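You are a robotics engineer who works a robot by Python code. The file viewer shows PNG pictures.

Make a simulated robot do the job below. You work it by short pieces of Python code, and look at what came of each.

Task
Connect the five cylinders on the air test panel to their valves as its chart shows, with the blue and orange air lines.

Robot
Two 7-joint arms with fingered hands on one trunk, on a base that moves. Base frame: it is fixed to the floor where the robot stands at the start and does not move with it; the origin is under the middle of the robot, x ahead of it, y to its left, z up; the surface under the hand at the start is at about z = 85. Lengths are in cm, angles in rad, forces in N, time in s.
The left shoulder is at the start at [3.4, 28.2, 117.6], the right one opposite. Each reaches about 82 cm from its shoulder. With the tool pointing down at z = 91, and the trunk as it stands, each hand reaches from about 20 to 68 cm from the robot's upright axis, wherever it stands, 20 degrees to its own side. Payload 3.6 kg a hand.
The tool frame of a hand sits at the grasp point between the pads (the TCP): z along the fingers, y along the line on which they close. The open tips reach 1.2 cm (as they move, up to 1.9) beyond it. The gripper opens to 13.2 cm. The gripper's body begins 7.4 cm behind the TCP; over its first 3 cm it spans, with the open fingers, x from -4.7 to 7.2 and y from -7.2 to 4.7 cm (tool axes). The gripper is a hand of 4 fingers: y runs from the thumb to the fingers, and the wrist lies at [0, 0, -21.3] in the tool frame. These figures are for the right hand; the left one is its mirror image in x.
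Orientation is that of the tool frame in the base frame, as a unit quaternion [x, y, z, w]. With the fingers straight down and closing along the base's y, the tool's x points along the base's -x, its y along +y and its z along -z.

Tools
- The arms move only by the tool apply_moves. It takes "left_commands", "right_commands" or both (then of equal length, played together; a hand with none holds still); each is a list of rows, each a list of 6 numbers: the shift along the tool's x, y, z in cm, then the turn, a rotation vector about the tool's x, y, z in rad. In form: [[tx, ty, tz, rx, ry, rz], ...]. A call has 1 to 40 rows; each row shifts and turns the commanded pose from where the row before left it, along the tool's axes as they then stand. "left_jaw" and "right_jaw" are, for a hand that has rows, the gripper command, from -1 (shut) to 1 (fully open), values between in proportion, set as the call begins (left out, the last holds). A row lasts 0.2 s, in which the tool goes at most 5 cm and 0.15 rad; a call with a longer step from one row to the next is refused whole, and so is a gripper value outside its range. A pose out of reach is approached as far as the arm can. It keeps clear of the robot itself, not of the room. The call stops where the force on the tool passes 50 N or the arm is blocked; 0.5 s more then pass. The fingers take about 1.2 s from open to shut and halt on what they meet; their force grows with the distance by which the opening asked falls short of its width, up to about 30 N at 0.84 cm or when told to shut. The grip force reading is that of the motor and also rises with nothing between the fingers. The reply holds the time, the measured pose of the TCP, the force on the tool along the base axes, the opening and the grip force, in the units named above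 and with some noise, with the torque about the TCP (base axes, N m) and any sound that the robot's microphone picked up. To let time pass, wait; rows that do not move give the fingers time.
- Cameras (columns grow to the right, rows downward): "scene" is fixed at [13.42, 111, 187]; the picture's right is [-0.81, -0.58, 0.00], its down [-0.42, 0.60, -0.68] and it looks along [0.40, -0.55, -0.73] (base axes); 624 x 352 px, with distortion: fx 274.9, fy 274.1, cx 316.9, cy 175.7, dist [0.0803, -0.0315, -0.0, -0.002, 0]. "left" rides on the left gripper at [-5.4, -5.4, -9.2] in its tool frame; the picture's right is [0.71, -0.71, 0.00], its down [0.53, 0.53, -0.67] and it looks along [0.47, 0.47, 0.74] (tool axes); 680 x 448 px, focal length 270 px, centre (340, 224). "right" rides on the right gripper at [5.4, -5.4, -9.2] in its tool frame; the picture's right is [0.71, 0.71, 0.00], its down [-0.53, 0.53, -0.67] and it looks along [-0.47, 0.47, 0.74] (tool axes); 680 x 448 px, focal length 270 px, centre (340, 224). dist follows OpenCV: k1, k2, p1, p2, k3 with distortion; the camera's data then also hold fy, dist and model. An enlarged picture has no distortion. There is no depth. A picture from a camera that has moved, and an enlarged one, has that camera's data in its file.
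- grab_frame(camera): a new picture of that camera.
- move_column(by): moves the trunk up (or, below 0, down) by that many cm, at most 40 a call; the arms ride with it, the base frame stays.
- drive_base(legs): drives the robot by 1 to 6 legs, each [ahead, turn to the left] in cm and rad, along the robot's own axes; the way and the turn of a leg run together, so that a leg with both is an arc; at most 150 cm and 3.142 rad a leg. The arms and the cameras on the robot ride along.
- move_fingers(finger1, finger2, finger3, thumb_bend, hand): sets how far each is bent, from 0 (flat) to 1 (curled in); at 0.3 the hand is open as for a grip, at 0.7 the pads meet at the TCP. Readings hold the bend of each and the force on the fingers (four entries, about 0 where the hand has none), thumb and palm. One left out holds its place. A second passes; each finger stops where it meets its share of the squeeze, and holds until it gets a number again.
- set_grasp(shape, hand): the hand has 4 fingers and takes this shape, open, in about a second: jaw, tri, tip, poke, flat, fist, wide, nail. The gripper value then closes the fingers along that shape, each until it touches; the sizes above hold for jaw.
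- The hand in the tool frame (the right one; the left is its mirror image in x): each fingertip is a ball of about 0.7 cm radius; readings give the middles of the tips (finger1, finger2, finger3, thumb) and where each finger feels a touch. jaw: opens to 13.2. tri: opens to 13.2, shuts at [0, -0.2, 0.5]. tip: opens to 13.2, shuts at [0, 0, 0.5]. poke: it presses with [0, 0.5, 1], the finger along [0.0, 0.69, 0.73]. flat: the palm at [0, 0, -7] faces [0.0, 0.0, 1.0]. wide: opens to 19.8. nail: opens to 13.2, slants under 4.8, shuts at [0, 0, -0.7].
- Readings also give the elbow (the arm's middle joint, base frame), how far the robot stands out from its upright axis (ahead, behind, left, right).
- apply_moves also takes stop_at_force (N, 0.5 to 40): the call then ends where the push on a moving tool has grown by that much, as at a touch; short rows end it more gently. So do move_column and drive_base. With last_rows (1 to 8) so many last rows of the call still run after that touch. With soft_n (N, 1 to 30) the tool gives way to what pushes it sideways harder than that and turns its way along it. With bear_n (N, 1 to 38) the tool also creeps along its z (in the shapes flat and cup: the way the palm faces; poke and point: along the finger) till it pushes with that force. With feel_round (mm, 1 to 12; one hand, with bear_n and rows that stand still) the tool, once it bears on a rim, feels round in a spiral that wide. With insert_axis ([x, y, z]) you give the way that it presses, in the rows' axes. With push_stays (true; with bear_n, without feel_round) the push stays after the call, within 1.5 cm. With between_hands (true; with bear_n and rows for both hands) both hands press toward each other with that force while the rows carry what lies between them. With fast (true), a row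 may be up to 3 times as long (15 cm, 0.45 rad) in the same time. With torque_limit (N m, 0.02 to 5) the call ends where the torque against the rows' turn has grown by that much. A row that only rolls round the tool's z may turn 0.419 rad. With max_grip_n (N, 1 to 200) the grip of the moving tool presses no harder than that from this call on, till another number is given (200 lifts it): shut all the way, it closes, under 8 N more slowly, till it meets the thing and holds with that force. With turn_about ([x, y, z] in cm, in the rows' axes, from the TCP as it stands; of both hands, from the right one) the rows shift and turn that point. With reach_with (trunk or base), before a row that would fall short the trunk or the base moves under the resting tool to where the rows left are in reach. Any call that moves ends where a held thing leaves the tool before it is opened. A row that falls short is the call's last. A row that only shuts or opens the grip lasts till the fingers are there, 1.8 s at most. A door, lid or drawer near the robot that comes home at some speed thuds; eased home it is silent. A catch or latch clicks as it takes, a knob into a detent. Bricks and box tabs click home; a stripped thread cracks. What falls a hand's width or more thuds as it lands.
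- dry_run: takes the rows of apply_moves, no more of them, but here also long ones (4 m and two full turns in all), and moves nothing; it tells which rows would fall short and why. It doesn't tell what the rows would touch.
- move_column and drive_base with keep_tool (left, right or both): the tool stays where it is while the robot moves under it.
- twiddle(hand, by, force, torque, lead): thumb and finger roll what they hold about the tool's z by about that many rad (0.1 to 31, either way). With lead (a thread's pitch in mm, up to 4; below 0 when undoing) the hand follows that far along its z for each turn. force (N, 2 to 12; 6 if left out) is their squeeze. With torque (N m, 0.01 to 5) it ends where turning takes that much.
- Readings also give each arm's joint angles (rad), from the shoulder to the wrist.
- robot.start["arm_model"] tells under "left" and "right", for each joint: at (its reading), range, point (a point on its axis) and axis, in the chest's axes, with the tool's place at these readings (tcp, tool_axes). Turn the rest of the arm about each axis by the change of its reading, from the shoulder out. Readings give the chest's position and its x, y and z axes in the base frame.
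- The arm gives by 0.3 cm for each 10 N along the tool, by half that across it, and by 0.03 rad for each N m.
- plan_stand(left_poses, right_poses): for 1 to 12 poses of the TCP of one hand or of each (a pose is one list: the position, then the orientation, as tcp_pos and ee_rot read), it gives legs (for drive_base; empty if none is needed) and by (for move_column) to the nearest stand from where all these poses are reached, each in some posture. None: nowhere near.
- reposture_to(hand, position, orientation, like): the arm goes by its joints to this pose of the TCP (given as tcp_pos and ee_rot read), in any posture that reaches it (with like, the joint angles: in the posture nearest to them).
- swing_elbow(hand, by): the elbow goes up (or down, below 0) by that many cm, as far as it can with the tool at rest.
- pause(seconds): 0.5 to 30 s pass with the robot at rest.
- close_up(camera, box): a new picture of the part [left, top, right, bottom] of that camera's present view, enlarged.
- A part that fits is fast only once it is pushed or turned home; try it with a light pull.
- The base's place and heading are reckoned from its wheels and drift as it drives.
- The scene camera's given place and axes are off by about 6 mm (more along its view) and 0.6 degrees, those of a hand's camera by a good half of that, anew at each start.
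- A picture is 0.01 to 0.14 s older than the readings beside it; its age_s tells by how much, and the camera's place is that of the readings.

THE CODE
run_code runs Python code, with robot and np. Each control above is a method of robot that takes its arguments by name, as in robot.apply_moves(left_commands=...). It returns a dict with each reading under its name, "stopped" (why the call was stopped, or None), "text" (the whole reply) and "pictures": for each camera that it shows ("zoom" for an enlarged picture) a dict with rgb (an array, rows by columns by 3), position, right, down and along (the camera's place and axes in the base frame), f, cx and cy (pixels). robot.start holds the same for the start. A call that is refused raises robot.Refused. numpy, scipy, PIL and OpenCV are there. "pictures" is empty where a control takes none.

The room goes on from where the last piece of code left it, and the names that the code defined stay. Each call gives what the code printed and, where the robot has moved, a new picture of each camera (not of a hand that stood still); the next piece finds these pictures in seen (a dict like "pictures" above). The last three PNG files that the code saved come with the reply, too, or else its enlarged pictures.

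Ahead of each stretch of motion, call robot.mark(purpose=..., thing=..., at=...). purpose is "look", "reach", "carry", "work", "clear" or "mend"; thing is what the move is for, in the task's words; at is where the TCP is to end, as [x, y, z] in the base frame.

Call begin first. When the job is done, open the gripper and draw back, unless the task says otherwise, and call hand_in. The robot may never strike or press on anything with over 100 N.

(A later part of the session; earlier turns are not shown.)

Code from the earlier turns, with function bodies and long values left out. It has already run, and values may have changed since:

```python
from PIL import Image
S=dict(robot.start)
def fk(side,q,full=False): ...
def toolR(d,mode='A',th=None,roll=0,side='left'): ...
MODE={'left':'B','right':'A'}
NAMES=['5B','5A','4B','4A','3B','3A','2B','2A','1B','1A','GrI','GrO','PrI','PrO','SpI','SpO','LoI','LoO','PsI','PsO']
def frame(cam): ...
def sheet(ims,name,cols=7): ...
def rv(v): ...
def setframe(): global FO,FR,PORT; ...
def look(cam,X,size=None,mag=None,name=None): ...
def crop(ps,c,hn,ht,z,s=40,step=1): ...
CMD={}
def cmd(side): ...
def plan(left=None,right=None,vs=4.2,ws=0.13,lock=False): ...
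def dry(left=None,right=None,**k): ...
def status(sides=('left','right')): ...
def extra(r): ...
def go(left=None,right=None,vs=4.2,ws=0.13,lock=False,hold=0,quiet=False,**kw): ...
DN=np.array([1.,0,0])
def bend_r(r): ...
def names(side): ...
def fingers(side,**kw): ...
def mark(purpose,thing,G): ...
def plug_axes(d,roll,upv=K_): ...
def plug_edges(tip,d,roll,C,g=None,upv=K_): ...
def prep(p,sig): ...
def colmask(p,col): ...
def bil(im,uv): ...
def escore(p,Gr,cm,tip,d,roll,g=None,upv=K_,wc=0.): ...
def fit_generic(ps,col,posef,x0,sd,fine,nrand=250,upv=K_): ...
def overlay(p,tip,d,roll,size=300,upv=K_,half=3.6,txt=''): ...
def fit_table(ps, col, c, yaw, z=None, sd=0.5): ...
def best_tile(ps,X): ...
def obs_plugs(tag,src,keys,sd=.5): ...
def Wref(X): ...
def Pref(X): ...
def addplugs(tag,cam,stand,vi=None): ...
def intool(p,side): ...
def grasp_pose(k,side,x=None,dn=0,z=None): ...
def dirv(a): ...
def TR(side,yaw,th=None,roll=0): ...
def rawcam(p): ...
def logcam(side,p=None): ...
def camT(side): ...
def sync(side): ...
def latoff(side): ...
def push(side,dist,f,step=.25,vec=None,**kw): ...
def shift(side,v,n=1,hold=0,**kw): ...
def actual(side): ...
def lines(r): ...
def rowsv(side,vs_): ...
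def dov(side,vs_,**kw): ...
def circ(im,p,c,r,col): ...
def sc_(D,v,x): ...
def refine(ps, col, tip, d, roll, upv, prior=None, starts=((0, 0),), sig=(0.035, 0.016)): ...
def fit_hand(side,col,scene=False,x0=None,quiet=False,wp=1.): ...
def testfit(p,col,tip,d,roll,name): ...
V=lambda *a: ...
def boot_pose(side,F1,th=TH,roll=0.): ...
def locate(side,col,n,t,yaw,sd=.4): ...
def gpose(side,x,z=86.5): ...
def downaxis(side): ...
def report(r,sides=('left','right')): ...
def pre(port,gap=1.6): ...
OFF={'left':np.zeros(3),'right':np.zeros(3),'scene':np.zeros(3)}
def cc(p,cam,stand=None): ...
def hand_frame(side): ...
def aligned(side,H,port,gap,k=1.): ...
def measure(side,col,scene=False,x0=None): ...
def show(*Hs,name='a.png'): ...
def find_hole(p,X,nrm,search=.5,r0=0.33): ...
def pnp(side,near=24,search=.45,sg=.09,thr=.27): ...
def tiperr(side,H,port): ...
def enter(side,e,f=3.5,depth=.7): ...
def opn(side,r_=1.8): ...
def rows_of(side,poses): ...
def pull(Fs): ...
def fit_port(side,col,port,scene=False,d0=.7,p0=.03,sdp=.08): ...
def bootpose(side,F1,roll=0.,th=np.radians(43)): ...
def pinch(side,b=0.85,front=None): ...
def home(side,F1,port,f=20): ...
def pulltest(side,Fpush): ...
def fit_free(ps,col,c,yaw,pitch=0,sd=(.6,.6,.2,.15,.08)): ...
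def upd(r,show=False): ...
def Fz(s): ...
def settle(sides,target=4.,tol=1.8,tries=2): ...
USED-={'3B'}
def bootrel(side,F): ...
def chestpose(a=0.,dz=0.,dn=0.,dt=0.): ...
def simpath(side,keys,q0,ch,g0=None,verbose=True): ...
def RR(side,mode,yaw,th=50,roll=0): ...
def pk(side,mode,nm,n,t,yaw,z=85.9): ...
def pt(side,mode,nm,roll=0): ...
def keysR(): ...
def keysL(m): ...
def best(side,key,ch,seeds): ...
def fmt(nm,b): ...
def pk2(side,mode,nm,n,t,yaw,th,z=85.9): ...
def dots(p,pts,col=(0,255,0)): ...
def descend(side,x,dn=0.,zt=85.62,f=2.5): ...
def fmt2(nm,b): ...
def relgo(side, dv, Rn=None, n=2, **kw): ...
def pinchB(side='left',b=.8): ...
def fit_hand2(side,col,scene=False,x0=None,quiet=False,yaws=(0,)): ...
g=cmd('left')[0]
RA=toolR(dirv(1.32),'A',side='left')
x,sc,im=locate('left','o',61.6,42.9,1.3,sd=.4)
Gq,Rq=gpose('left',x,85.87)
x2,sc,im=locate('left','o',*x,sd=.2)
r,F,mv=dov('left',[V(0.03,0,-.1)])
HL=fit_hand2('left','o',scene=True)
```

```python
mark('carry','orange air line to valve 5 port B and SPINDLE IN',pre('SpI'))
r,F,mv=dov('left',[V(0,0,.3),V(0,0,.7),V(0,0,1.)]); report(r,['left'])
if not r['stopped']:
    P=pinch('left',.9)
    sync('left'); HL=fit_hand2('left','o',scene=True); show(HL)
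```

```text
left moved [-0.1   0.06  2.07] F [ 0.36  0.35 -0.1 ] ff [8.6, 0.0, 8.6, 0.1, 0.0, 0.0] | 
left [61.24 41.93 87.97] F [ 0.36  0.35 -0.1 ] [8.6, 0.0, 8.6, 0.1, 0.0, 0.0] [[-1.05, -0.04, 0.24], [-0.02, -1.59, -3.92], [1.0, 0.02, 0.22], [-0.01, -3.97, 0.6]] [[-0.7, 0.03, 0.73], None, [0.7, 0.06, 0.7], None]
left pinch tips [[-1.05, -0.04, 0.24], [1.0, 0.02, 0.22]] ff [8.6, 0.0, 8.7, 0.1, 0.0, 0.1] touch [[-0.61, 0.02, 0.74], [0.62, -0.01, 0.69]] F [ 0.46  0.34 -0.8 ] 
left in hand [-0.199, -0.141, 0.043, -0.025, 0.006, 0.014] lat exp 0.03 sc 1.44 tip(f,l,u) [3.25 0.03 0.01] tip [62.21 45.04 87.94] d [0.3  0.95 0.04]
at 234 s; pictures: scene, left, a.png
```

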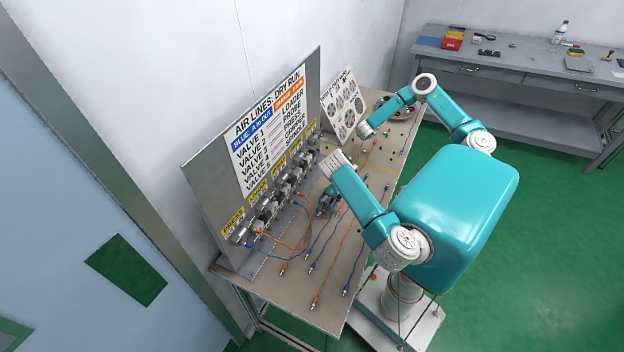

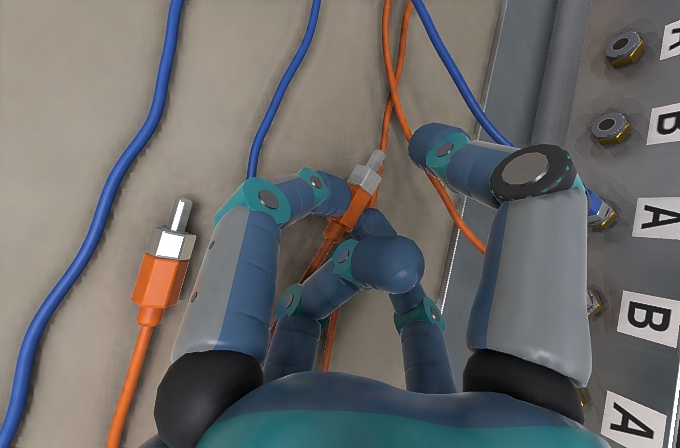

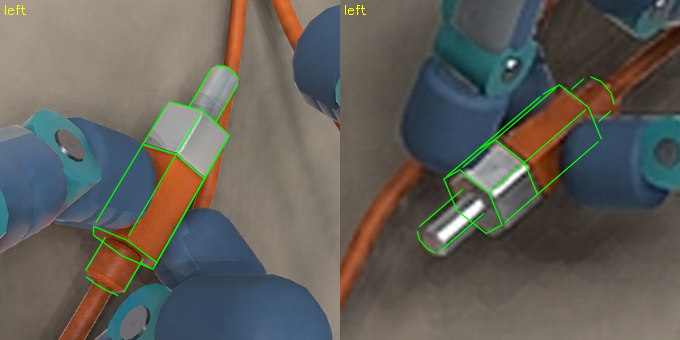

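```python
sync('left'); sync('right')
th=np.radians(46)
wl=[(V(61.5,41,95),TR('left',.9)),(V(65,41.4,102),TR('left',.35)),(pre('SpI',2.4),TR('left',0.03,th)),(pre('SpI',1.6),TR('left',0,th))]
wr=[(V(60.5,-3,99),TR('right',-1.1)),(V(64,7,101),TR('right',-.55)),(V(68,17.5,97),TR('right',-.1,th)),(pre('5B',1.6),TR('right',0,th))]
out,tr=plan(wl,wr,vs=3.2,ws=.11,lock=True); rr=robot.dry_run(left_commands=out['left'],right_commands=out['right']); print(len(out['left']),rr['text'][:500])
if 'every row is in reach' in rr['text']:
    mark('carry','orange air line to valve 5 port B and SPINDLE IN',pre('5B'))
    r=go(wl,wr,vs=3.2,ws=.11,lock=True); print(S.get('left_touch'),S.get('right_touch'))
    def measure(side,col,scene=False,x0=None,yaws=(0,)):
        sync(side); pnp(side); return fit_hand2(side,col,scene,x0,yaws=yaws)
    HL=measure('left','o',x0=[-.2,-.14,.12,0,0]); HR=measure('right','o',scene=True,x0=[-.15,-.1,.1,.3,0]); show(HL,HR)
```

```text
16 every row is in reach
left fingertips at the last pose, as now bent (base frame): [[62.0, 52.7, 104.9], [60.4, 51.4, 109.0], [62.3, 50.7, 104.9], [65.1, 52.1, 107.6]]
right fingertips at the last pose, as now bent (base frame): [[65.6, 28.9, 92.4], [63.7, 29.7, 96.5], [65.3, 30.8, 92.4], [68.4, 30.4, 95.1]]
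  >> left joints allow a turn about the tool's z of: [5.411, -1.396] | right joints allow a turn about the tool's z of: [5.585, -1.745]
left G [ 69.67  41.41 104.59] err [ 0.04 -0.   -0.24] rot [0.006, -0.005, 0.007] F [ 0.32 -0.55 -0.4 ] q [2.269, 0.682, -2.164, 2.101, -1.995, 1.091, 2.262] ff [8.6, 0.0, 8.7, 0.1, 0.1, 0.1] bend [0.7, 1.0, 0.7, 0.5]
right G [69.65 19.31 92.18] err [-0.   -0.09 -0.14] rot [0.002, -0.003, -0.001] F [ 0.23  0.17 -0.3 ] q [1.768, 0.569, -1.991, 1.766, 0.63, -0.831, -1.243] ff [7.3, 0.0, 7.7, 0.0, 0.0, 0.0] bend [0.69, 1.0, 0.71, 0.5]
[[-0.69, -0.01, 0.81], None, [0.62, 0.01, 0.86], None] [[0.66, 0.1, 0.36], None, [-0.6, 0.04, 0.51], None]
left pnp [('SpO', 0.88), ('SpI', 0.88), ('PrO', 0.9)] off [-0.18 -0.03  0.04] cost 1.5
left in hand [-0.149, -0.254, 0.17, -0.039, 0.022, -0.023] lat exp 0.10 sc 0.99 tip(f,l,u) [3.25 0.05 0.33] tip [ 72.84  41.36 104.92] d [0.99 0.03 0.14]
right pnp [('5B', 0.88), ('5A', 0.31)] off [-0.33 -0.11  0.48] cost 51.2
right in hand [-0.025, -0.305, 0.111, -0.029, -0.036, -0.057] lat exp -0.13 sc 1.09 tip(f,l,u) [ 3.4  -0.18  0.08] tip [72.77 19.11 92.67] d [ 1.   -0.04  0.08]
at 237 s; pictures: scene, right, left, a.png
```

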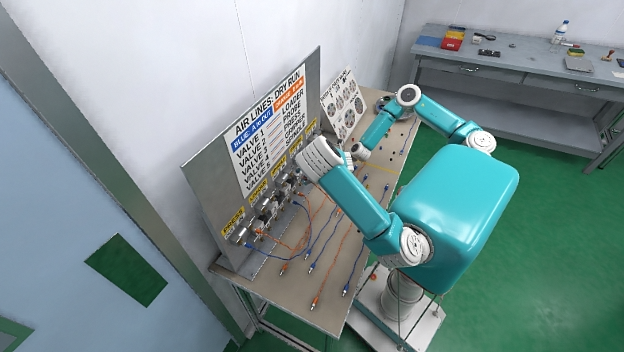

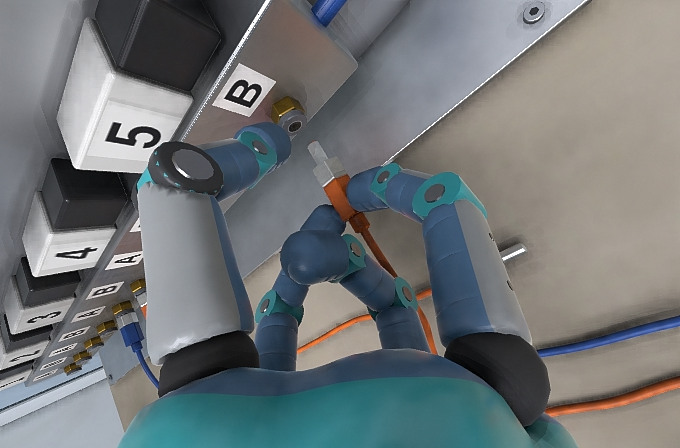

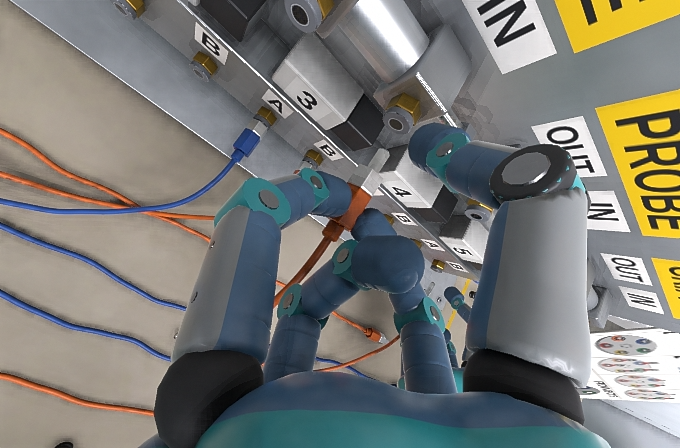

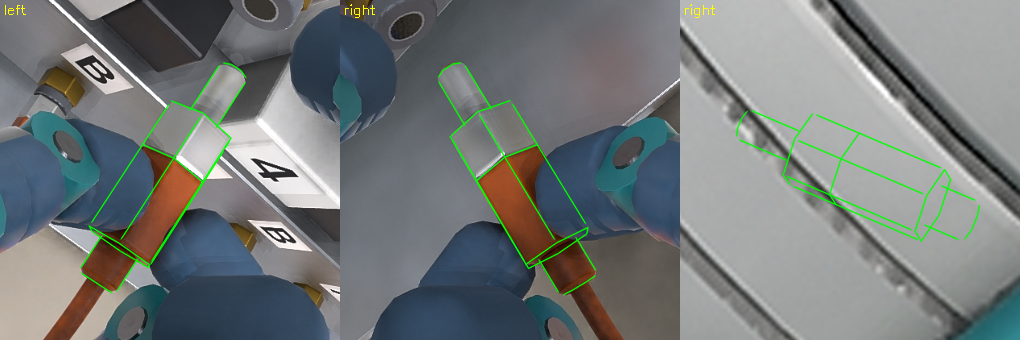

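```python
_pnp=pnp
def pnp(side,**k): k.setdefault('thr',.55); return _pnp(side,**k)
HR=measure('right','o',x0=HR['x'])
Gl,Rl=aligned('left',HL,'SpI',.45); Gr,Rr=aligned('right',HR,'5B',.45)
r=go(left=[(Gl,Rl)],right=[(Gr,Rr)],vs=.8,ws=.06,quiet=True); print(S.get('left_touch'),S.get('right_touch'),S['left_finger forces'],S['right_finger forces'])
HL=measure('left','o',x0=HL['x']); HR=measure('right','o',x0=HR['x']); show(HL,HR)
eL=tiperr('left',HL,'SpI'); eR=tiperr('right',HR,'5B'); print(eL,eR)
```

```text
right pnp [('5B', 0.88)] off [-0.03 -0.16 -0.08] cost 1.4
right in hand [-0.042, -0.272, 0.107, -0.024, -0.035, -0.073] lat exp -0.13 sc 0.82 tip(f,l,u) [ 3.39 -0.19  0.1 ] tip [73.06 19.04 92.14] d [ 1.   -0.03  0.08]
  >> left joints allow a turn about the tool's z of: [5.061, -1.047] | right joints allow a turn about the tool's z of: [5.934, -2.443]
[[-0.64, 0.02, 0.78], None, [0.74, 0.04, 0.81], None] [[0.77, 0.17, 0.51], None, [-0.61, 0.1, 0.58], None] [8.7, 0.1, 8.6, 0.1, 0.0, 0.0] [7.5, 0.1, 7.7, 0.0, 0.1, 0.0]
left pnp [('SpO', 0.88), ('SpI', 0.87), ('PrO', 0.88)] off [-0.08  0.06 -0.09] cost 1.3
left in hand [-0.134, -0.29, 0.162, -0.02, 0.01, -0.037] lat exp 0.10 sc 1.00 tip(f,l,u) [ 3.27 -0.    0.27] tip [ 74.04  41.25 104.5 ] d [ 1.   -0.02 -0.01]
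right pnp [('5B', 0.86), ('5A', 0.86)] off [-0.06 -0.1  -0.02] cost 0.8
right in hand [-0.046, -0.27, 0.116, -0.003, -0.035, -0.075] lat exp -0.13 sc 0.81 tip(f,l,u) [ 3.38 -0.19  0.13] tip [74.   19.33 92.2 ] d [ 1.   -0.01  0.  ]
[0.45 0.17 0.09] [ 0.5   0.07 -0.13]
at 238 s; pictures: scene, right, left, a.png
```

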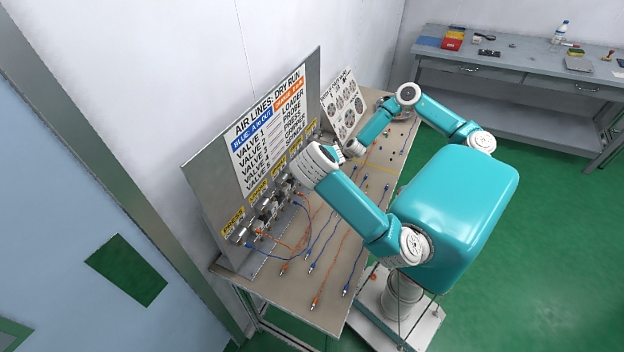

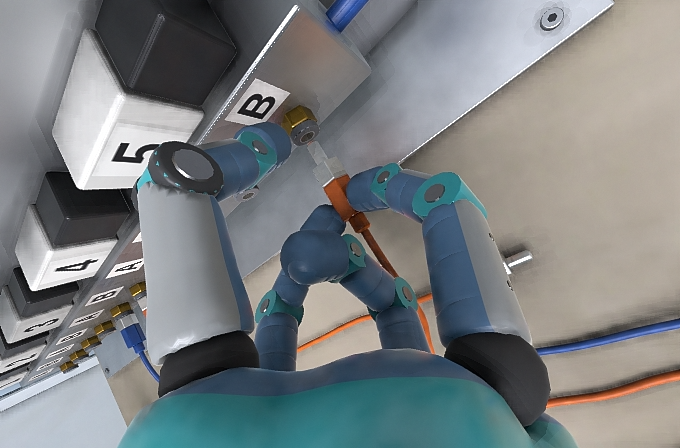

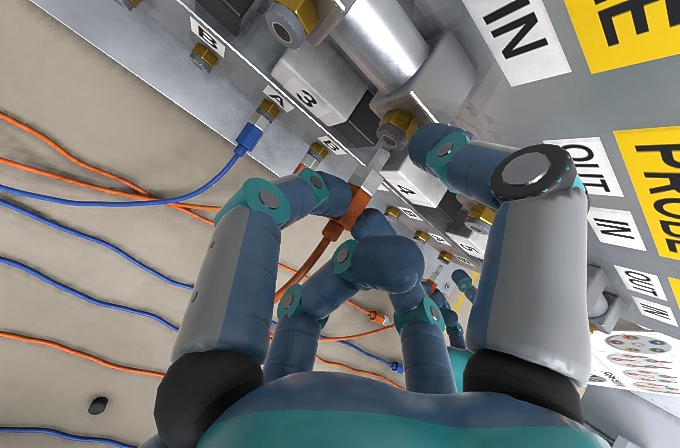

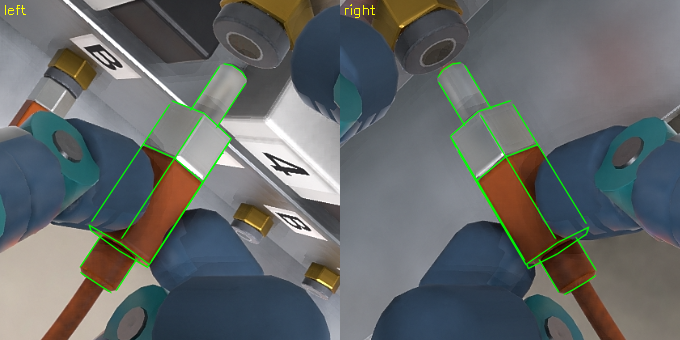

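```python
mark('work','orange air line plug into SPINDLE IN',cmd('left')[0]+V(.8,0,0))
r,Fo,dL=enter('left',eL,f=3.0,depth=.55)
USED.add('SpI'); sync('left'); pnp('left'); HL2=fit_hand2('left','o',x0=HL['x']); print('left tip rel. port',-tiperr('left',HL2,'SpI'))
mark('work','orange air line plug into valve 5 port B',cmd('right')[0]+V(.8,0,0))
r,Fo,dR=enter('right',eR,f=3.0,depth=.55)
USED.add('5B'); sync('right'); pnp('right'); HR2=fit_hand2('right','o',x0=HR['x']); print('right tip rel. port',-tiperr('right',HR2,'5B'))
show(HL2,HR2)
```

```text
left moved [ 0.93  0.39 -0.  ] F [ 0.77 -0.93 -0.3 ] ff [8.3, 0.1, 9.1, 0.0, 0.1, 0.0] | stopped in row 6 (left hand): the force on the tool changed by as much as was asked; the commanded pose now lies on the row's line, as far along as th
  depth by travel 0.48 [[-0.72, 0.03, 0.82], [0.62, -0.01, 0.78]]
left pnp [('SpO', 0.86)] off [-0.18 -0.1  -0.04] cost 1.8
left in hand [-0.15, -0.263, 0.187, 1.038, 0.01, -0.008] lat exp 0.06 sc 0.90 tip(f,l,u) [3.24 0.03 0.38] tip [ 74.86  41.5  104.67] d [ 1.   -0.02  0.02]
left tip rel. port [0.37 0.08 0.08]
right moved [ 1.04  0.11 -0.24] F [-1.9  0.8  0.3] ff [8.2, 0.0, 8.2, 0.0, 0.0, 0.0] | stopped in row 6 (right hand): the force on the tool changed by as much as was asked; the commanded pose now lies on the row's line, as far along as t
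  depth by travel 0.53 [[0.77, 0.11, 0.54], [-0.63, 0.03, 0.46]]
right pnp [('5A', 0.87)] off [-0.16 -0.01 -0.05] cost 1.1
right in hand [-0.088, -0.261, 0.123, -0.029, -0.041, -0.089] lat exp -0.13 sc 0.76 tip(f,l,u) [ 3.33 -0.23  0.16] tip [74.86 19.51 91.96] d [ 1.   -0.01  0.01]
right tip rel. port [ 0.36  0.11 -0.11]
at 242 s; pictures: scene, right, left, a.png
```

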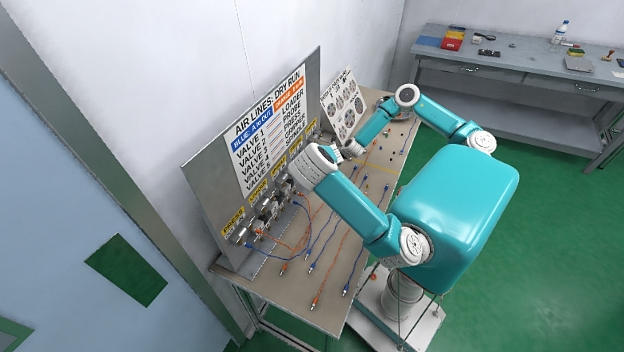

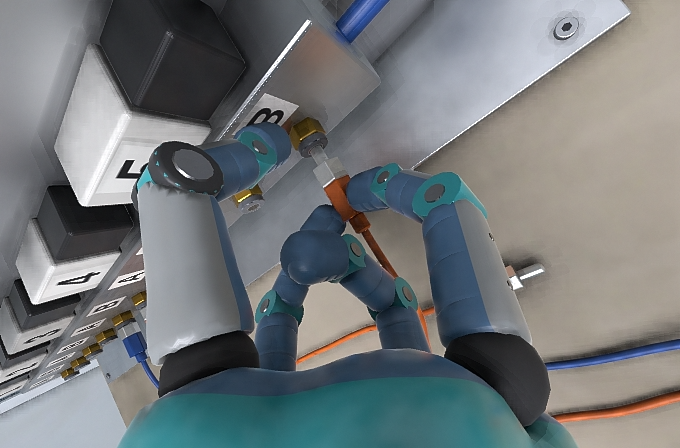

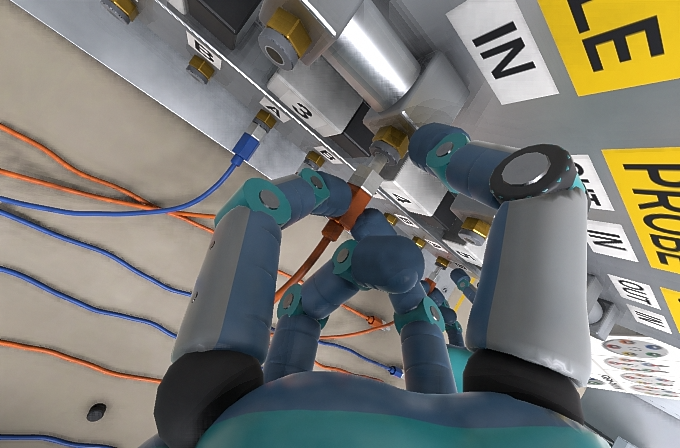

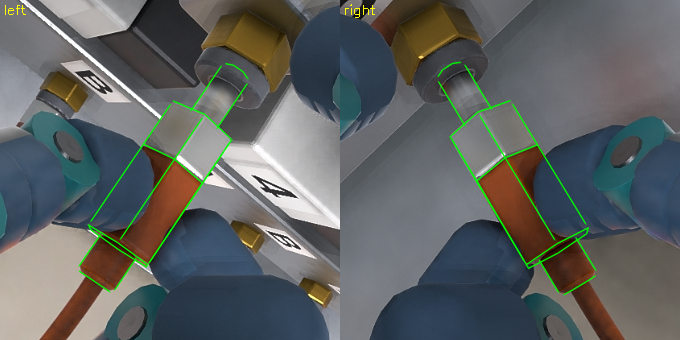

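```python
def toboot(side,col,port,scene=False,th=45,roll=0.):
    mark('work','%s air line plug in %s (shift the pinch behind its shoulder)'%({'o':'orange','b':'blue'}[col],LBL[port]),PORT[port]+V(-4.15,0,-.7))
    opn(side,1.7); sync(side); pnp(side)
    F1=fit_port(side,col,port,scene=scene,d0=.33,p0=0.14)
    if F1['sc']<.6 or not(.05<F1['depth']<.7): print('CHECK'); return F1,None
    Gb=F1['tip']-4.5*F1['d']+V(.03,0,-.03)-OFF[side]
    go(**{side:[(Gb,TR(side,0,np.radians(th),roll))]},vs=.8,ws=.06,quiet=True)
    sync(side); pnp(side); F2=fit_port(side,col,port,scene=scene,d0=F1['depth'],p0=F1['d'][2],sdp=.04); F2['rel']=bootrel(side,F2)
    return F1,F2
LBL={**{k:'valve %s port %s'%(k[0],k[1]) for k in NAMES[:10]},**{a+b:n+' '+m for a,n in(('Gr','GRIPPER'),('Pr','PROBE'),('Sp','SPINDLE'),('Lo','LOADER'),('Ps','PRESS')) for b,m in(('I','IN'),('O','OUT'))}}
F1,F2=toboot('left','o','SpI'); show(*[f for f in(F1,F2) if f])
```

```text
heard: thud
left pnp [('SpO', 0.87), ('PrO', 0.88)] off [-0.08 -0.12 -0.01] cost 1.0
SpI depth 0.24 pitch 0.054 yaw 0.039 roll 0.08 off [-0.07  0.06] sc 0.47 boot [-4.25 -0.25 -0.18]
CHECK
at 245 s; pictures: scene, a.png
```

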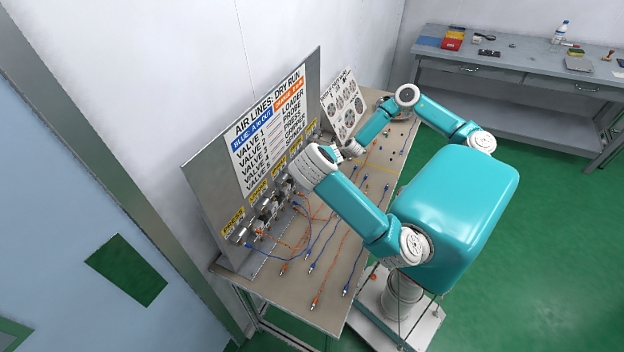

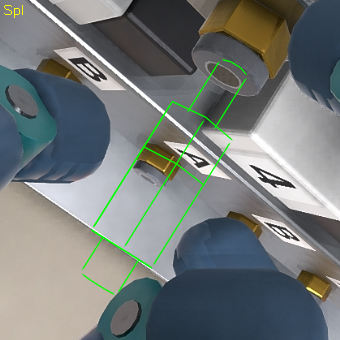

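```python
USED.discard('SpI')
pl=cc(frame('left'),'left'); pr=cc(frame('right'),'right'); ps=look('scene',V(55,35,86),mag=3)
Image.fromarray(pl['rgb']).save('a.png'); Image.fromarray(pr['rgb']).save('b.png'); Image.fromarray(ps['rgb']).save('c.png')
```

```text
at 245 s; pictures: a.png, b.png, c.png
```

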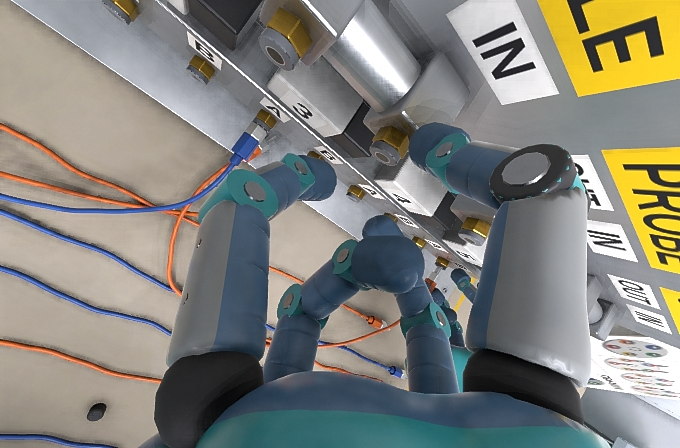

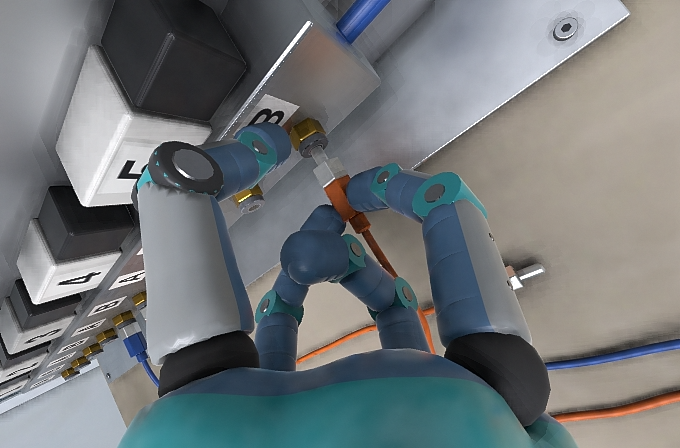

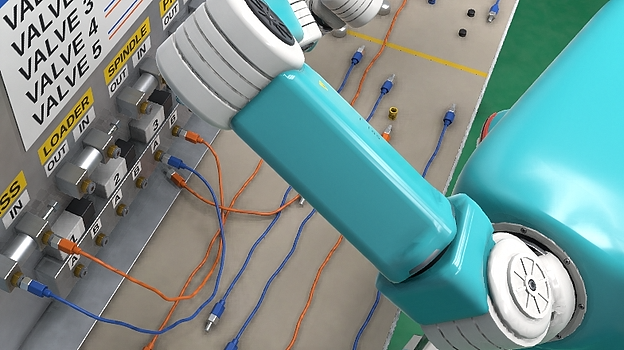

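```python
pl2=look('left',V(66,44,86),mag=2.6); ps=look('scene',V(66,43,87),mag=6)
Image.fromarray(pl2['rgb']).save('a.png'); Image.fromarray(ps['rgb']).resize((1248,704),Image.LANCZOS).save('b.png')
sheet([crop([pl],(62,32),15,22,85.4,s=20,step=4),crop([ps],(64,42),13,14,85.6,s=23,step=2)],'c.png',1)
```

```text
at 245 s; pictures: a.png, b.png, c.png
```

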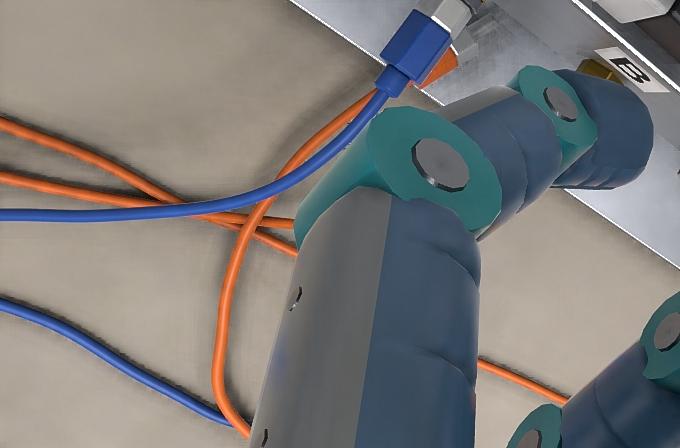

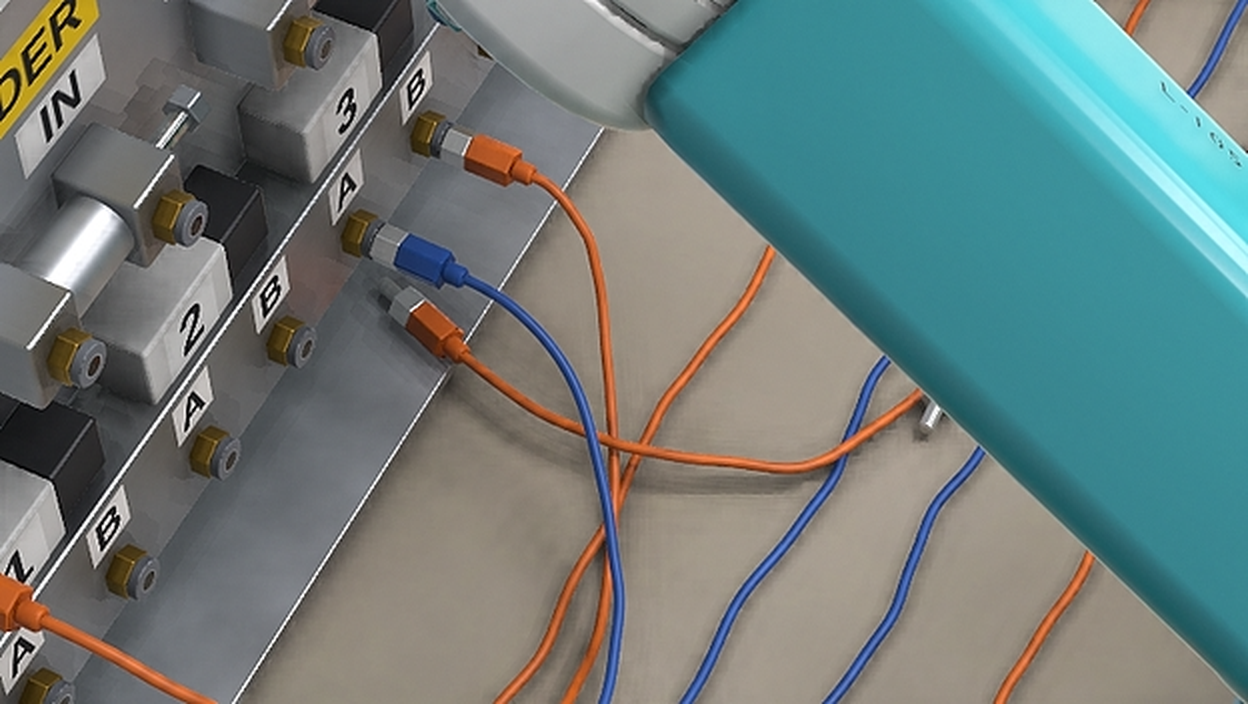

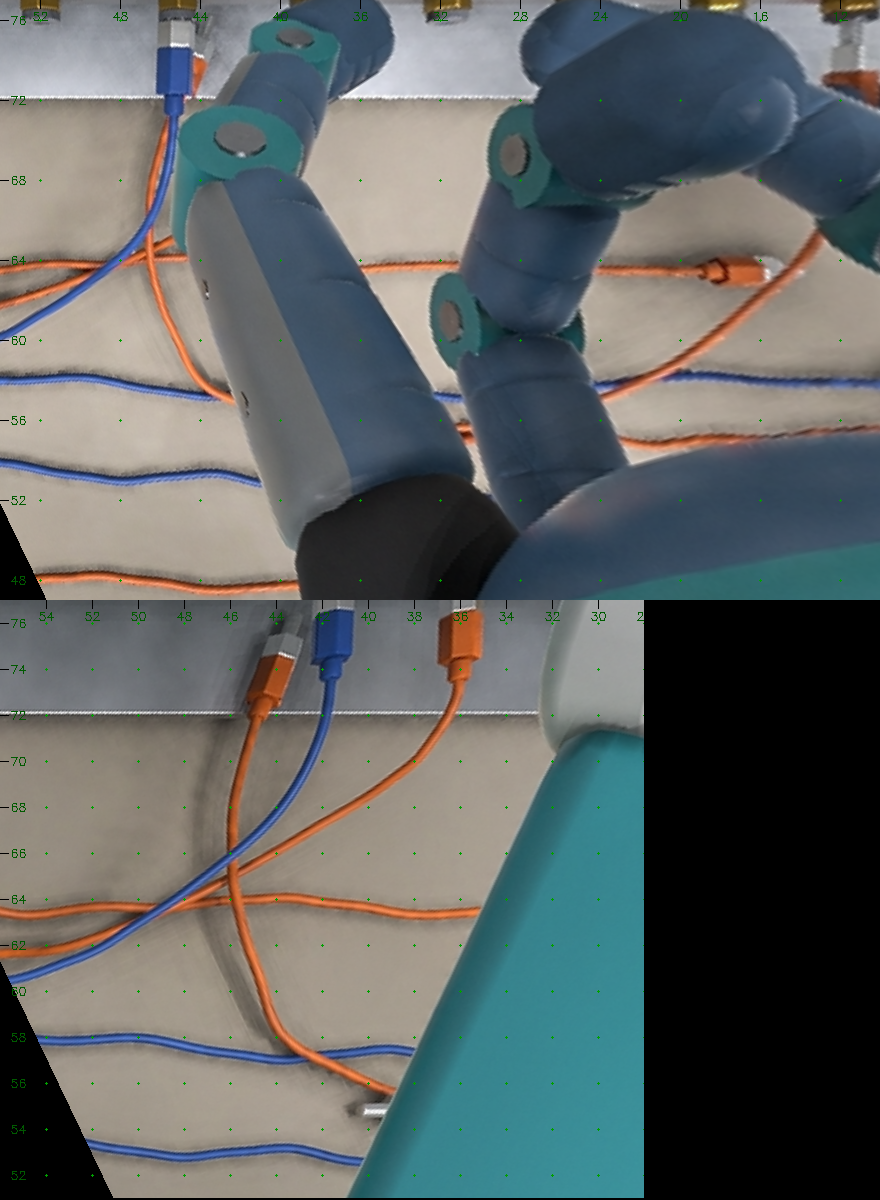

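```python
def droop(side,port,a=.14,push=.06):
    g,Rc=cmd(side); piv=PORT[port]+DN*.15-OFF[side]; Q=rv(V(0,-a,0))
    return go(**{side:[(piv+Q@(g-piv)+DN*push,Q@Rc)]},vs=.4,ws=.06,quiet=True)
mark('work','orange air line plug in valve 5 port B (shift the pinch behind its shoulder)',PORT['5B']+V(-4.15,0,-.7))
sync('right'); pnp('right'); r=droop('right','5B'); report(r,['right'])
sync('right'); pnp('right'); F0=fit_port('right','o','5B',d0=.35,p0=.14); show(F0)
```

```text
right pnp [('5A', 0.87)] off [-0.15 -0.01 -0.05] cost 1.1
  >> right joints allow a turn about the tool's z of: [5.236, -2.618]
right [71.65 19.58 91.84] F [-3.19 -0.32 -0.3 ] [8.6, 0.1, 8.8, 0.0, 0.2, 0.0] [[1.12, 0.01, 0.17], [-0.03, -1.69, -3.84], [-0.86, -0.03, 0.22], [-0.01, -3.95, 0.46]] [[0.72, 0.16, 0.6], None, [-0.57, 0.13, 0.64], None]
right pnp [('5A', 0.86)] off [-0.08  0.04 -0.  ] cost 0.4
5B depth 0.39 pitch 0.173 yaw -0.032 roll -0.03 off [0.03 0.06] sc 0.82 boot [-4.04  0.17 -0.72]
at 246 s; pictures: scene, right, a.png
```

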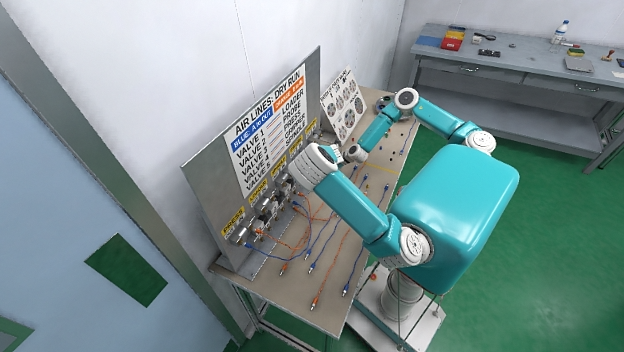

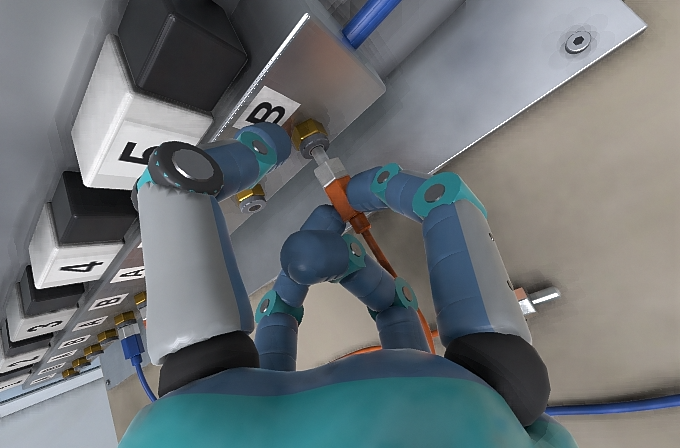

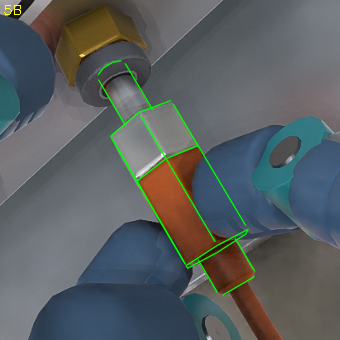

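```python
r,F,mv=dov('right',[V(0,0,.15)])
F1,F2=toboot('right','o','5B',th=48); show(*[f for f in(F1,F2) if f])
```

```text
right moved [0.08 0.06 0.  ] F [-1.76 -0.24 -0.9 ] ff [8.7, 0.0, 8.8, 0.0, 0.0, 0.0] | 
right pnp [('5A', 0.88)] off [-0.06  0.   -0.03] cost 0.2
5B depth 0.40 pitch 0.166 yaw -0.026 roll -0.03 off [0.08 0.02] sc 0.97 boot [-4.04  0.19 -0.73]
  >> right joints allow a turn about the tool's z of: [5.236, -1.745]
right pnp [('5A', 0.84)] off [-0.18  0.01 -0.08] cost 1.6
5B depth 0.43 pitch 0.183 yaw -0.040 roll 1.05 off [0.02 0.05] sc 0.95 boot [-3.99  0.2  -0.77]
axis crosses pinch plane at s=4.45 tool z=0.64 lat -0.10 G-boot [-0.06 -0.1   0.1 ]
at 249 s; pictures: scene, right, a.png
```

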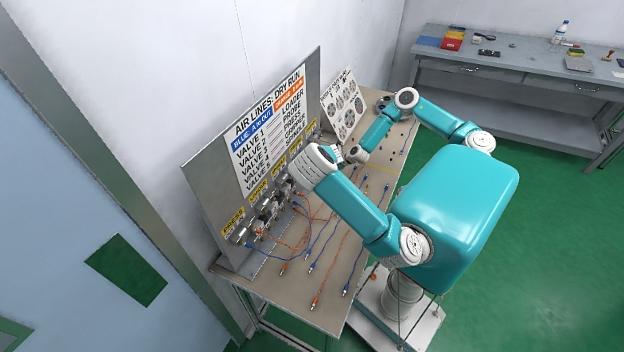

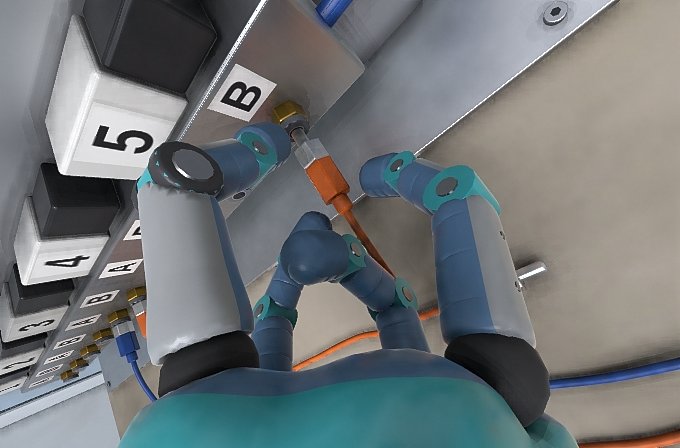

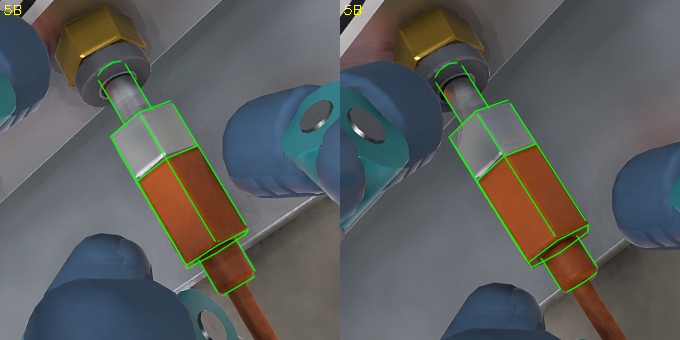

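```python
P=pinch('right',.73)
sync('right'); pnp('right'); F2=fit_port('right','o','5B',d0=.4,p0=.16,sdp=.06); bootrel('right',F2); show(F2)
```

```text
right pinch tips [[0.83, 0.06, 0.5], [-0.66, 0.0, 0.54]] ff [8.7, 0.0, 8.4, 0.0, 0.1, 0.0] touch [[0.47, -0.04, 0.46], [-0.36, -0.06, 0.45]] F [-0.71 -0.7   0.3 ] 
right pnp [('5A', 0.7)] off [-0.18  0.   -0.08] cost 1.5
5B depth 0.43 pitch 0.145 yaw -0.001 roll -0.02 off [0.04 0.03] sc 0.85 boot [-4.03  0.05 -0.63]
axis crosses pinch plane at s=4.59 tool z=0.46 lat 0.05 G-boot [-0.06  0.05 -0.04]
at 251 s; pictures: scene, right, a.png
```

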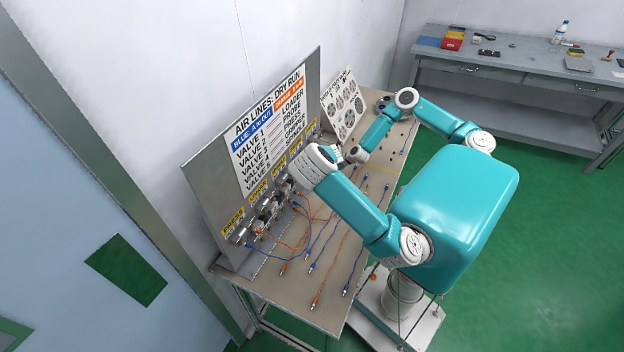

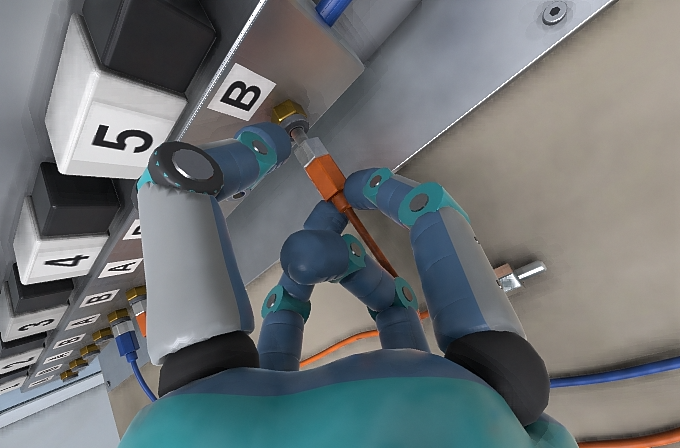

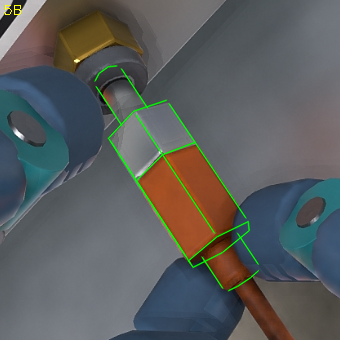

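```python
def home2(side,col,port,F2,s0,extra_=0.,f=17,lift0=-.08):
    bo=PORT[port]-(F2['tip']-F2['d']*4.5); adv=1.24-F2['depth']+(s0-4.18)+.52+extra_
    mark('work','%s air line plug into %s (push home)'%({'o':'orange','b':'blue'}[col],LBL[port]),cmd(side)[0]+V(adv,bo[1],bo[2]))
    k=[V(.08,bo[1]/2,(bo[2]+lift0)/2)]*2 if abs(bo[2]+lift0)>.08 else []
    rest=adv-.08*len(k); n=int(np.ceil(rest/.27))
    r,Fo,mv=dov(side,k+[V(rest/n,0,0)]*n,stop_at_force=f); print('  ',[t for t in (r.get(side+'_touch') or []) if t is not None],r[side+'_fingertips'])
    sync0=CMD[side]; pnp(side); F3=fit_port(side,col,port,d0=1.15,p0=0.0,sdp=.04); return r,Fo,F3
def pull2(side,col,port,Fo):
    mark('work','%s air line plug in %s (light pull)'%({'o':'orange','b':'blue'}[col],LBL[port]),cmd(side)[0]-DN)
    back=.045*max(0,-Fo[0])+.62
    r,F,mv=dov(side,[V(-back/3,0,0)]*3+[V(0,0,0)]*2); pnp(side); F4=fit_port(side,col,port,d0=1.15,p0=0.0,sdp=.04); return F[0],F4
r,Fo,F3=home2('right','o','5B',F2,4.59); show(F3)
if 'snap' in r['text']:
    Fp,F4=pull2('right','o','5B',Fo); show(F3,F4)
```

```text
right moved [0.97 0.07 0.34] F [-13.28   0.51  -1.6 ] ff [16.9, 0.1, 13.5, 0.0, 0.1, 0.0] | heard: snap
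   [[0.56, -0.18, 0.58], [-0.42, -0.18, 0.4]] [[0.91, 0.06, 0.51], [-0.03, -1.69, -3.84], [-0.7, -0.04, 0.38], [-0.01, -3.95, 0.46]]
right pnp [('5A', 0.88)] off [-0.11 -0.01 -0.06] cost 0.7
5B depth 1.29 pitch -0.009 yaw 0.003 roll 0.00 off [ 0.04 -0.03] sc 0.80 boot [-3.21  0.03  0.01]
right moved [-0.33 -0.07  0.24] F [ 3.54  0.38 -1.26] ff [6.8, 0.0, 7.3, 0.0, 0.0, 0.0] | 
right pnp [('5A', 0.88)] off [-0.06 -0.01 -0.05] cost 0.3
5B depth 1.28 pitch -0.027 yaw 0.006 roll 0.00 off [ 0.03 -0.04] sc 0.79 boot [-3.22 -0.    0.08]
at 256 s; pictures: scene, right, a.png
```

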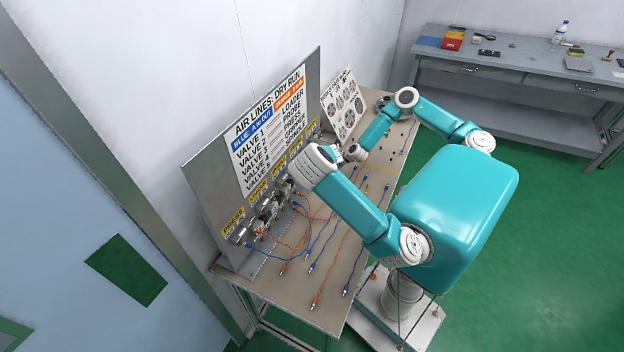

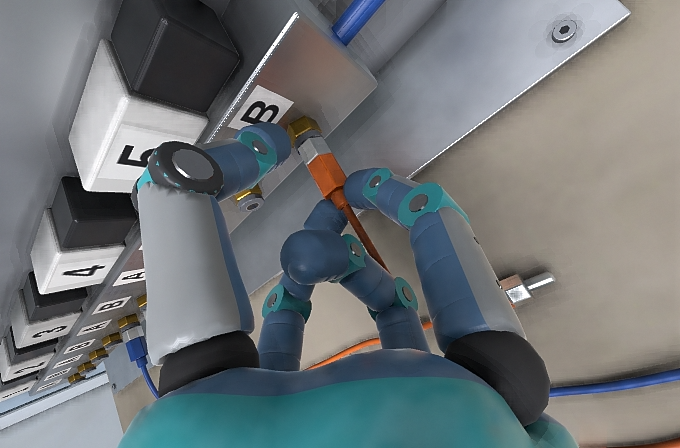

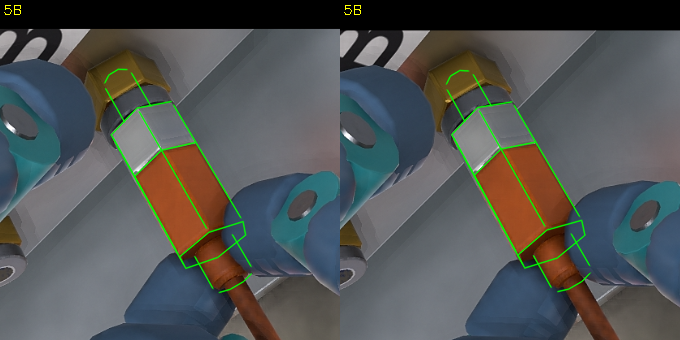

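```python
ch=chestpose()
def K(side,nm,G_,yaw,th=48): return (nm,V(*G_),RR(side,'A',yaw,th))
for side in('left','right'):
    keys=[K(side,'back',(62,43 if side=='left' else 25,100),0),K(side,'hose',(61.5,45.6,86.3),.25),K(side,'drag',(50,38,90),.6),K(side,'down',(50,38,87),.6),K(side,'plug',(58.5,42.5,85.9),.45),K(side,'SpI',(71.3,41.4,104.6),0,44)]
    print(side); simpath(side,keys,S[side+'_joint angles'],ch)
```

```text
left
  back  err 0.0 worst 0.0 mg 0.16 j4 [1.72, 0.73, -1.68, 2.36, -2.27, 1.73, 2.31] elb [ 60.  66. 126.]
  hose  err 0.0 worst 0.0 mg 0.18 j6 [1.41, 0.54, -1.84, 2.12, -2.47, 1.83, 2.56] elb [ 60.  63. 114.]
  drag  err 2.2 worst 2.2 mg 0.02 j7 [2.13, -0.1, -2.03, 1.87, -1.47, 1.41, 2.98] elb [ 47.  41. 129.]
  down  err 2.7 worst 2.7 mg 0.02 j7 [1.92, -0.08, -2.0, 1.82, -1.61, 1.56, 2.98] elb [ 50.  43. 123.]
  plug  err 0.0 worst 0.6 mg 0.15 j7 [1.59, 0.29, -1.93, 1.95, -2.12, 1.77, 2.85] elb [ 58.  54. 117.]
  SpI   err 0.0 worst 0.0 mg 0.46 j4 [1.74, 0.86, -1.56, 2.05, -2.15, 1.51, 1.91] elb [ 59.  69. 128.]
right
  back  err 0.0 worst 0.0 mg 0.41 j4 [1.63, 0.63, -1.55, 2.1, 0.68, -1.33, -1.4] elb [ 41.  -2. 123.]
  hose  err 0.0 worst 0.0 mg 0.39 j2 [1.38, -0.01, -1.61, 1.54, 0.4, -1.22, -1.53] elb [ 43.  14. 109.]
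  drag  err 0.0 worst 0.0 mg 0.29 j4 [1.39, 0.4, -1.7, 2.22, 0.29, -1.19, -1.58] elb [ 42.   2. 113.]
  down  err 0.0 worst 0.0 mg 0.35 j4 [1.28, 0.39, -1.71, 2.17, 0.21, -1.17, -1.64] elb [ 41.   1. 109.]
  plug  err 0.0 worst 0.0 mg 0.58 j2 [1.34, 0.18, -1.65, 1.77, 0.33, -1.1, -1.61] elb [ 43.   8. 109.]
  SpI   err 0.0 worst 0.0 mg 0.49 j2 [1.82, 0.09, -1.42, 1.29, 1.0, -1.25, -1.7] elb [ 45.  15. 124.]
at 256 s; pictures: none, as the robot has not moved
```

```python
def flipq(q): q=np.array(q,float).copy(); q[4]+=np.pi*(1 if q[4]<0 else -1); q[5]*=-1; q[6]-=np.pi*(1 if q[6]>0 else -1); return q
def jpath(side,qa,qb,ch,n=10):
    CPn,CAn=ch; Ps=[]
    for u in np.linspace(0,1,n+1):
        P_,R_=fk(side,qa+(qb-qa)*u); Ps.append(CAn@P_+CPn)
    Ps=np.array(Ps); d=Ps[-1]-Ps[0]; L=np.linalg.norm(d)+1e-9; uu=np.clip((Ps-Ps[0])@d/L**2,0,1); dev=np.linalg.norm(Ps-Ps[0]-uu[:,None]*d,axis=1)
    return Ps,dev.max()
for k1,k2 in [(K('left','p1',(62,48,111),-.2,38),K('left','p2',(56,70,108),1.3,35)),(K('left','p1',(60,42,111),-.5,40),K('left','p2',(56,70,108),1.3,35)),(K('left','p1',(60,42,111),-.5,40),K('left','p2',(56,60,108),.6,20)),(K('left','p1',(60,42,111),-.5,40),K('left','p2',(60,46,111),-.4,40))]:
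    o=simpath('left',[k1,k2],S['left_joint angles'],ch); qa=o[0][5]; qb=flipq(o[1][5])
    Ps,dev=jpath('left',qa,qb,ch); print('dev %.1f'%dev,np.round(Ps).astype(int).tolist())
```

```text
p1    err 0.0 worst 0.0 mg 0.07 j4 [1.78, 1.2, -1.32, 2.44, -1.85, 1.53, 1.74] elb [ 55.  79. 131.]
  p2    err 0.0 worst 1.2 mg 0.05 j4 [1.84, 1.5, -1.59, 2.47, -1.43, 1.93, 2.84] elb [ 49.  86. 131.]
dev 24.2 [[62, 48, 111], [53, 45, 108], [46, 41, 110], [43, 37, 115], [45, 34, 121], [52, 33, 125], [60, 36, 124], [67, 42, 119], [68, 51, 113], [63, 61, 108], [56, 70, 108]]
  p1    err 0.0 worst 0.0 mg 0.08 j4 [1.75, 1.1, -1.26, 2.44, -1.92, 1.42, 1.58] elb [ 57.  76. 130.]
  p2    err 0.0 worst 3.0 mg 0.05 j4 [1.84, 1.5, -1.59, 2.47, -1.43, 1.93, 2.84] elb [ 49.  86. 131.]
dev 21.4 [[60, 42, 111], [52, 40, 109], [44, 38, 111], [41, 35, 116], [44, 32, 122], [51, 32, 125], [60, 35, 124], [67, 42, 119], [68, 51, 113], [63, 61, 108], [56, 70, 108]]
  p1    err 0.0 worst 0.0 mg 0.08 j4 [1.75, 1.1, -1.26, 2.44, -1.92, 1.42, 1.58] elb [ 57.  76. 130.]
  p2    err 0.4 worst 0.9 mg 0.02 j4 [1.79, 1.43, -1.37, 2.49, -1.42, 1.67, 2.31] elb [ 51.  85. 131.]
dev 24.1 [[60, 42, 111], [51, 40, 109], [44, 38, 111], [40, 35, 116], [40, 33, 122], [46, 31, 127], [53, 32, 127], [60, 36, 123], [63, 43, 117], [62, 51, 111], [56, 60, 109]]
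  p1    err 0.0 worst 0.0 mg 0.08 j4 [1.75, 1.1, -1.26, 2.44, -1.92, 1.42, 1.58] elb [ 57.  76. 130.]
  p2    err 1.1 worst 1.1 mg 0.02 j4 [1.72, 1.2, -1.23, 2.49, -1.9, 1.48, 1.63] elb [ 55.  79. 130.]
dev 27.1 [[60, 42, 111], [52, 40, 109], [44, 37, 110], [39, 35, 115], [37, 32, 121], [40, 30, 126], [46, 29, 128], [52, 30, 127], [58, 33, 123], [61, 39, 117], [60, 46, 112]]
at 256 s; pictures: none, as the robot has not moved
```

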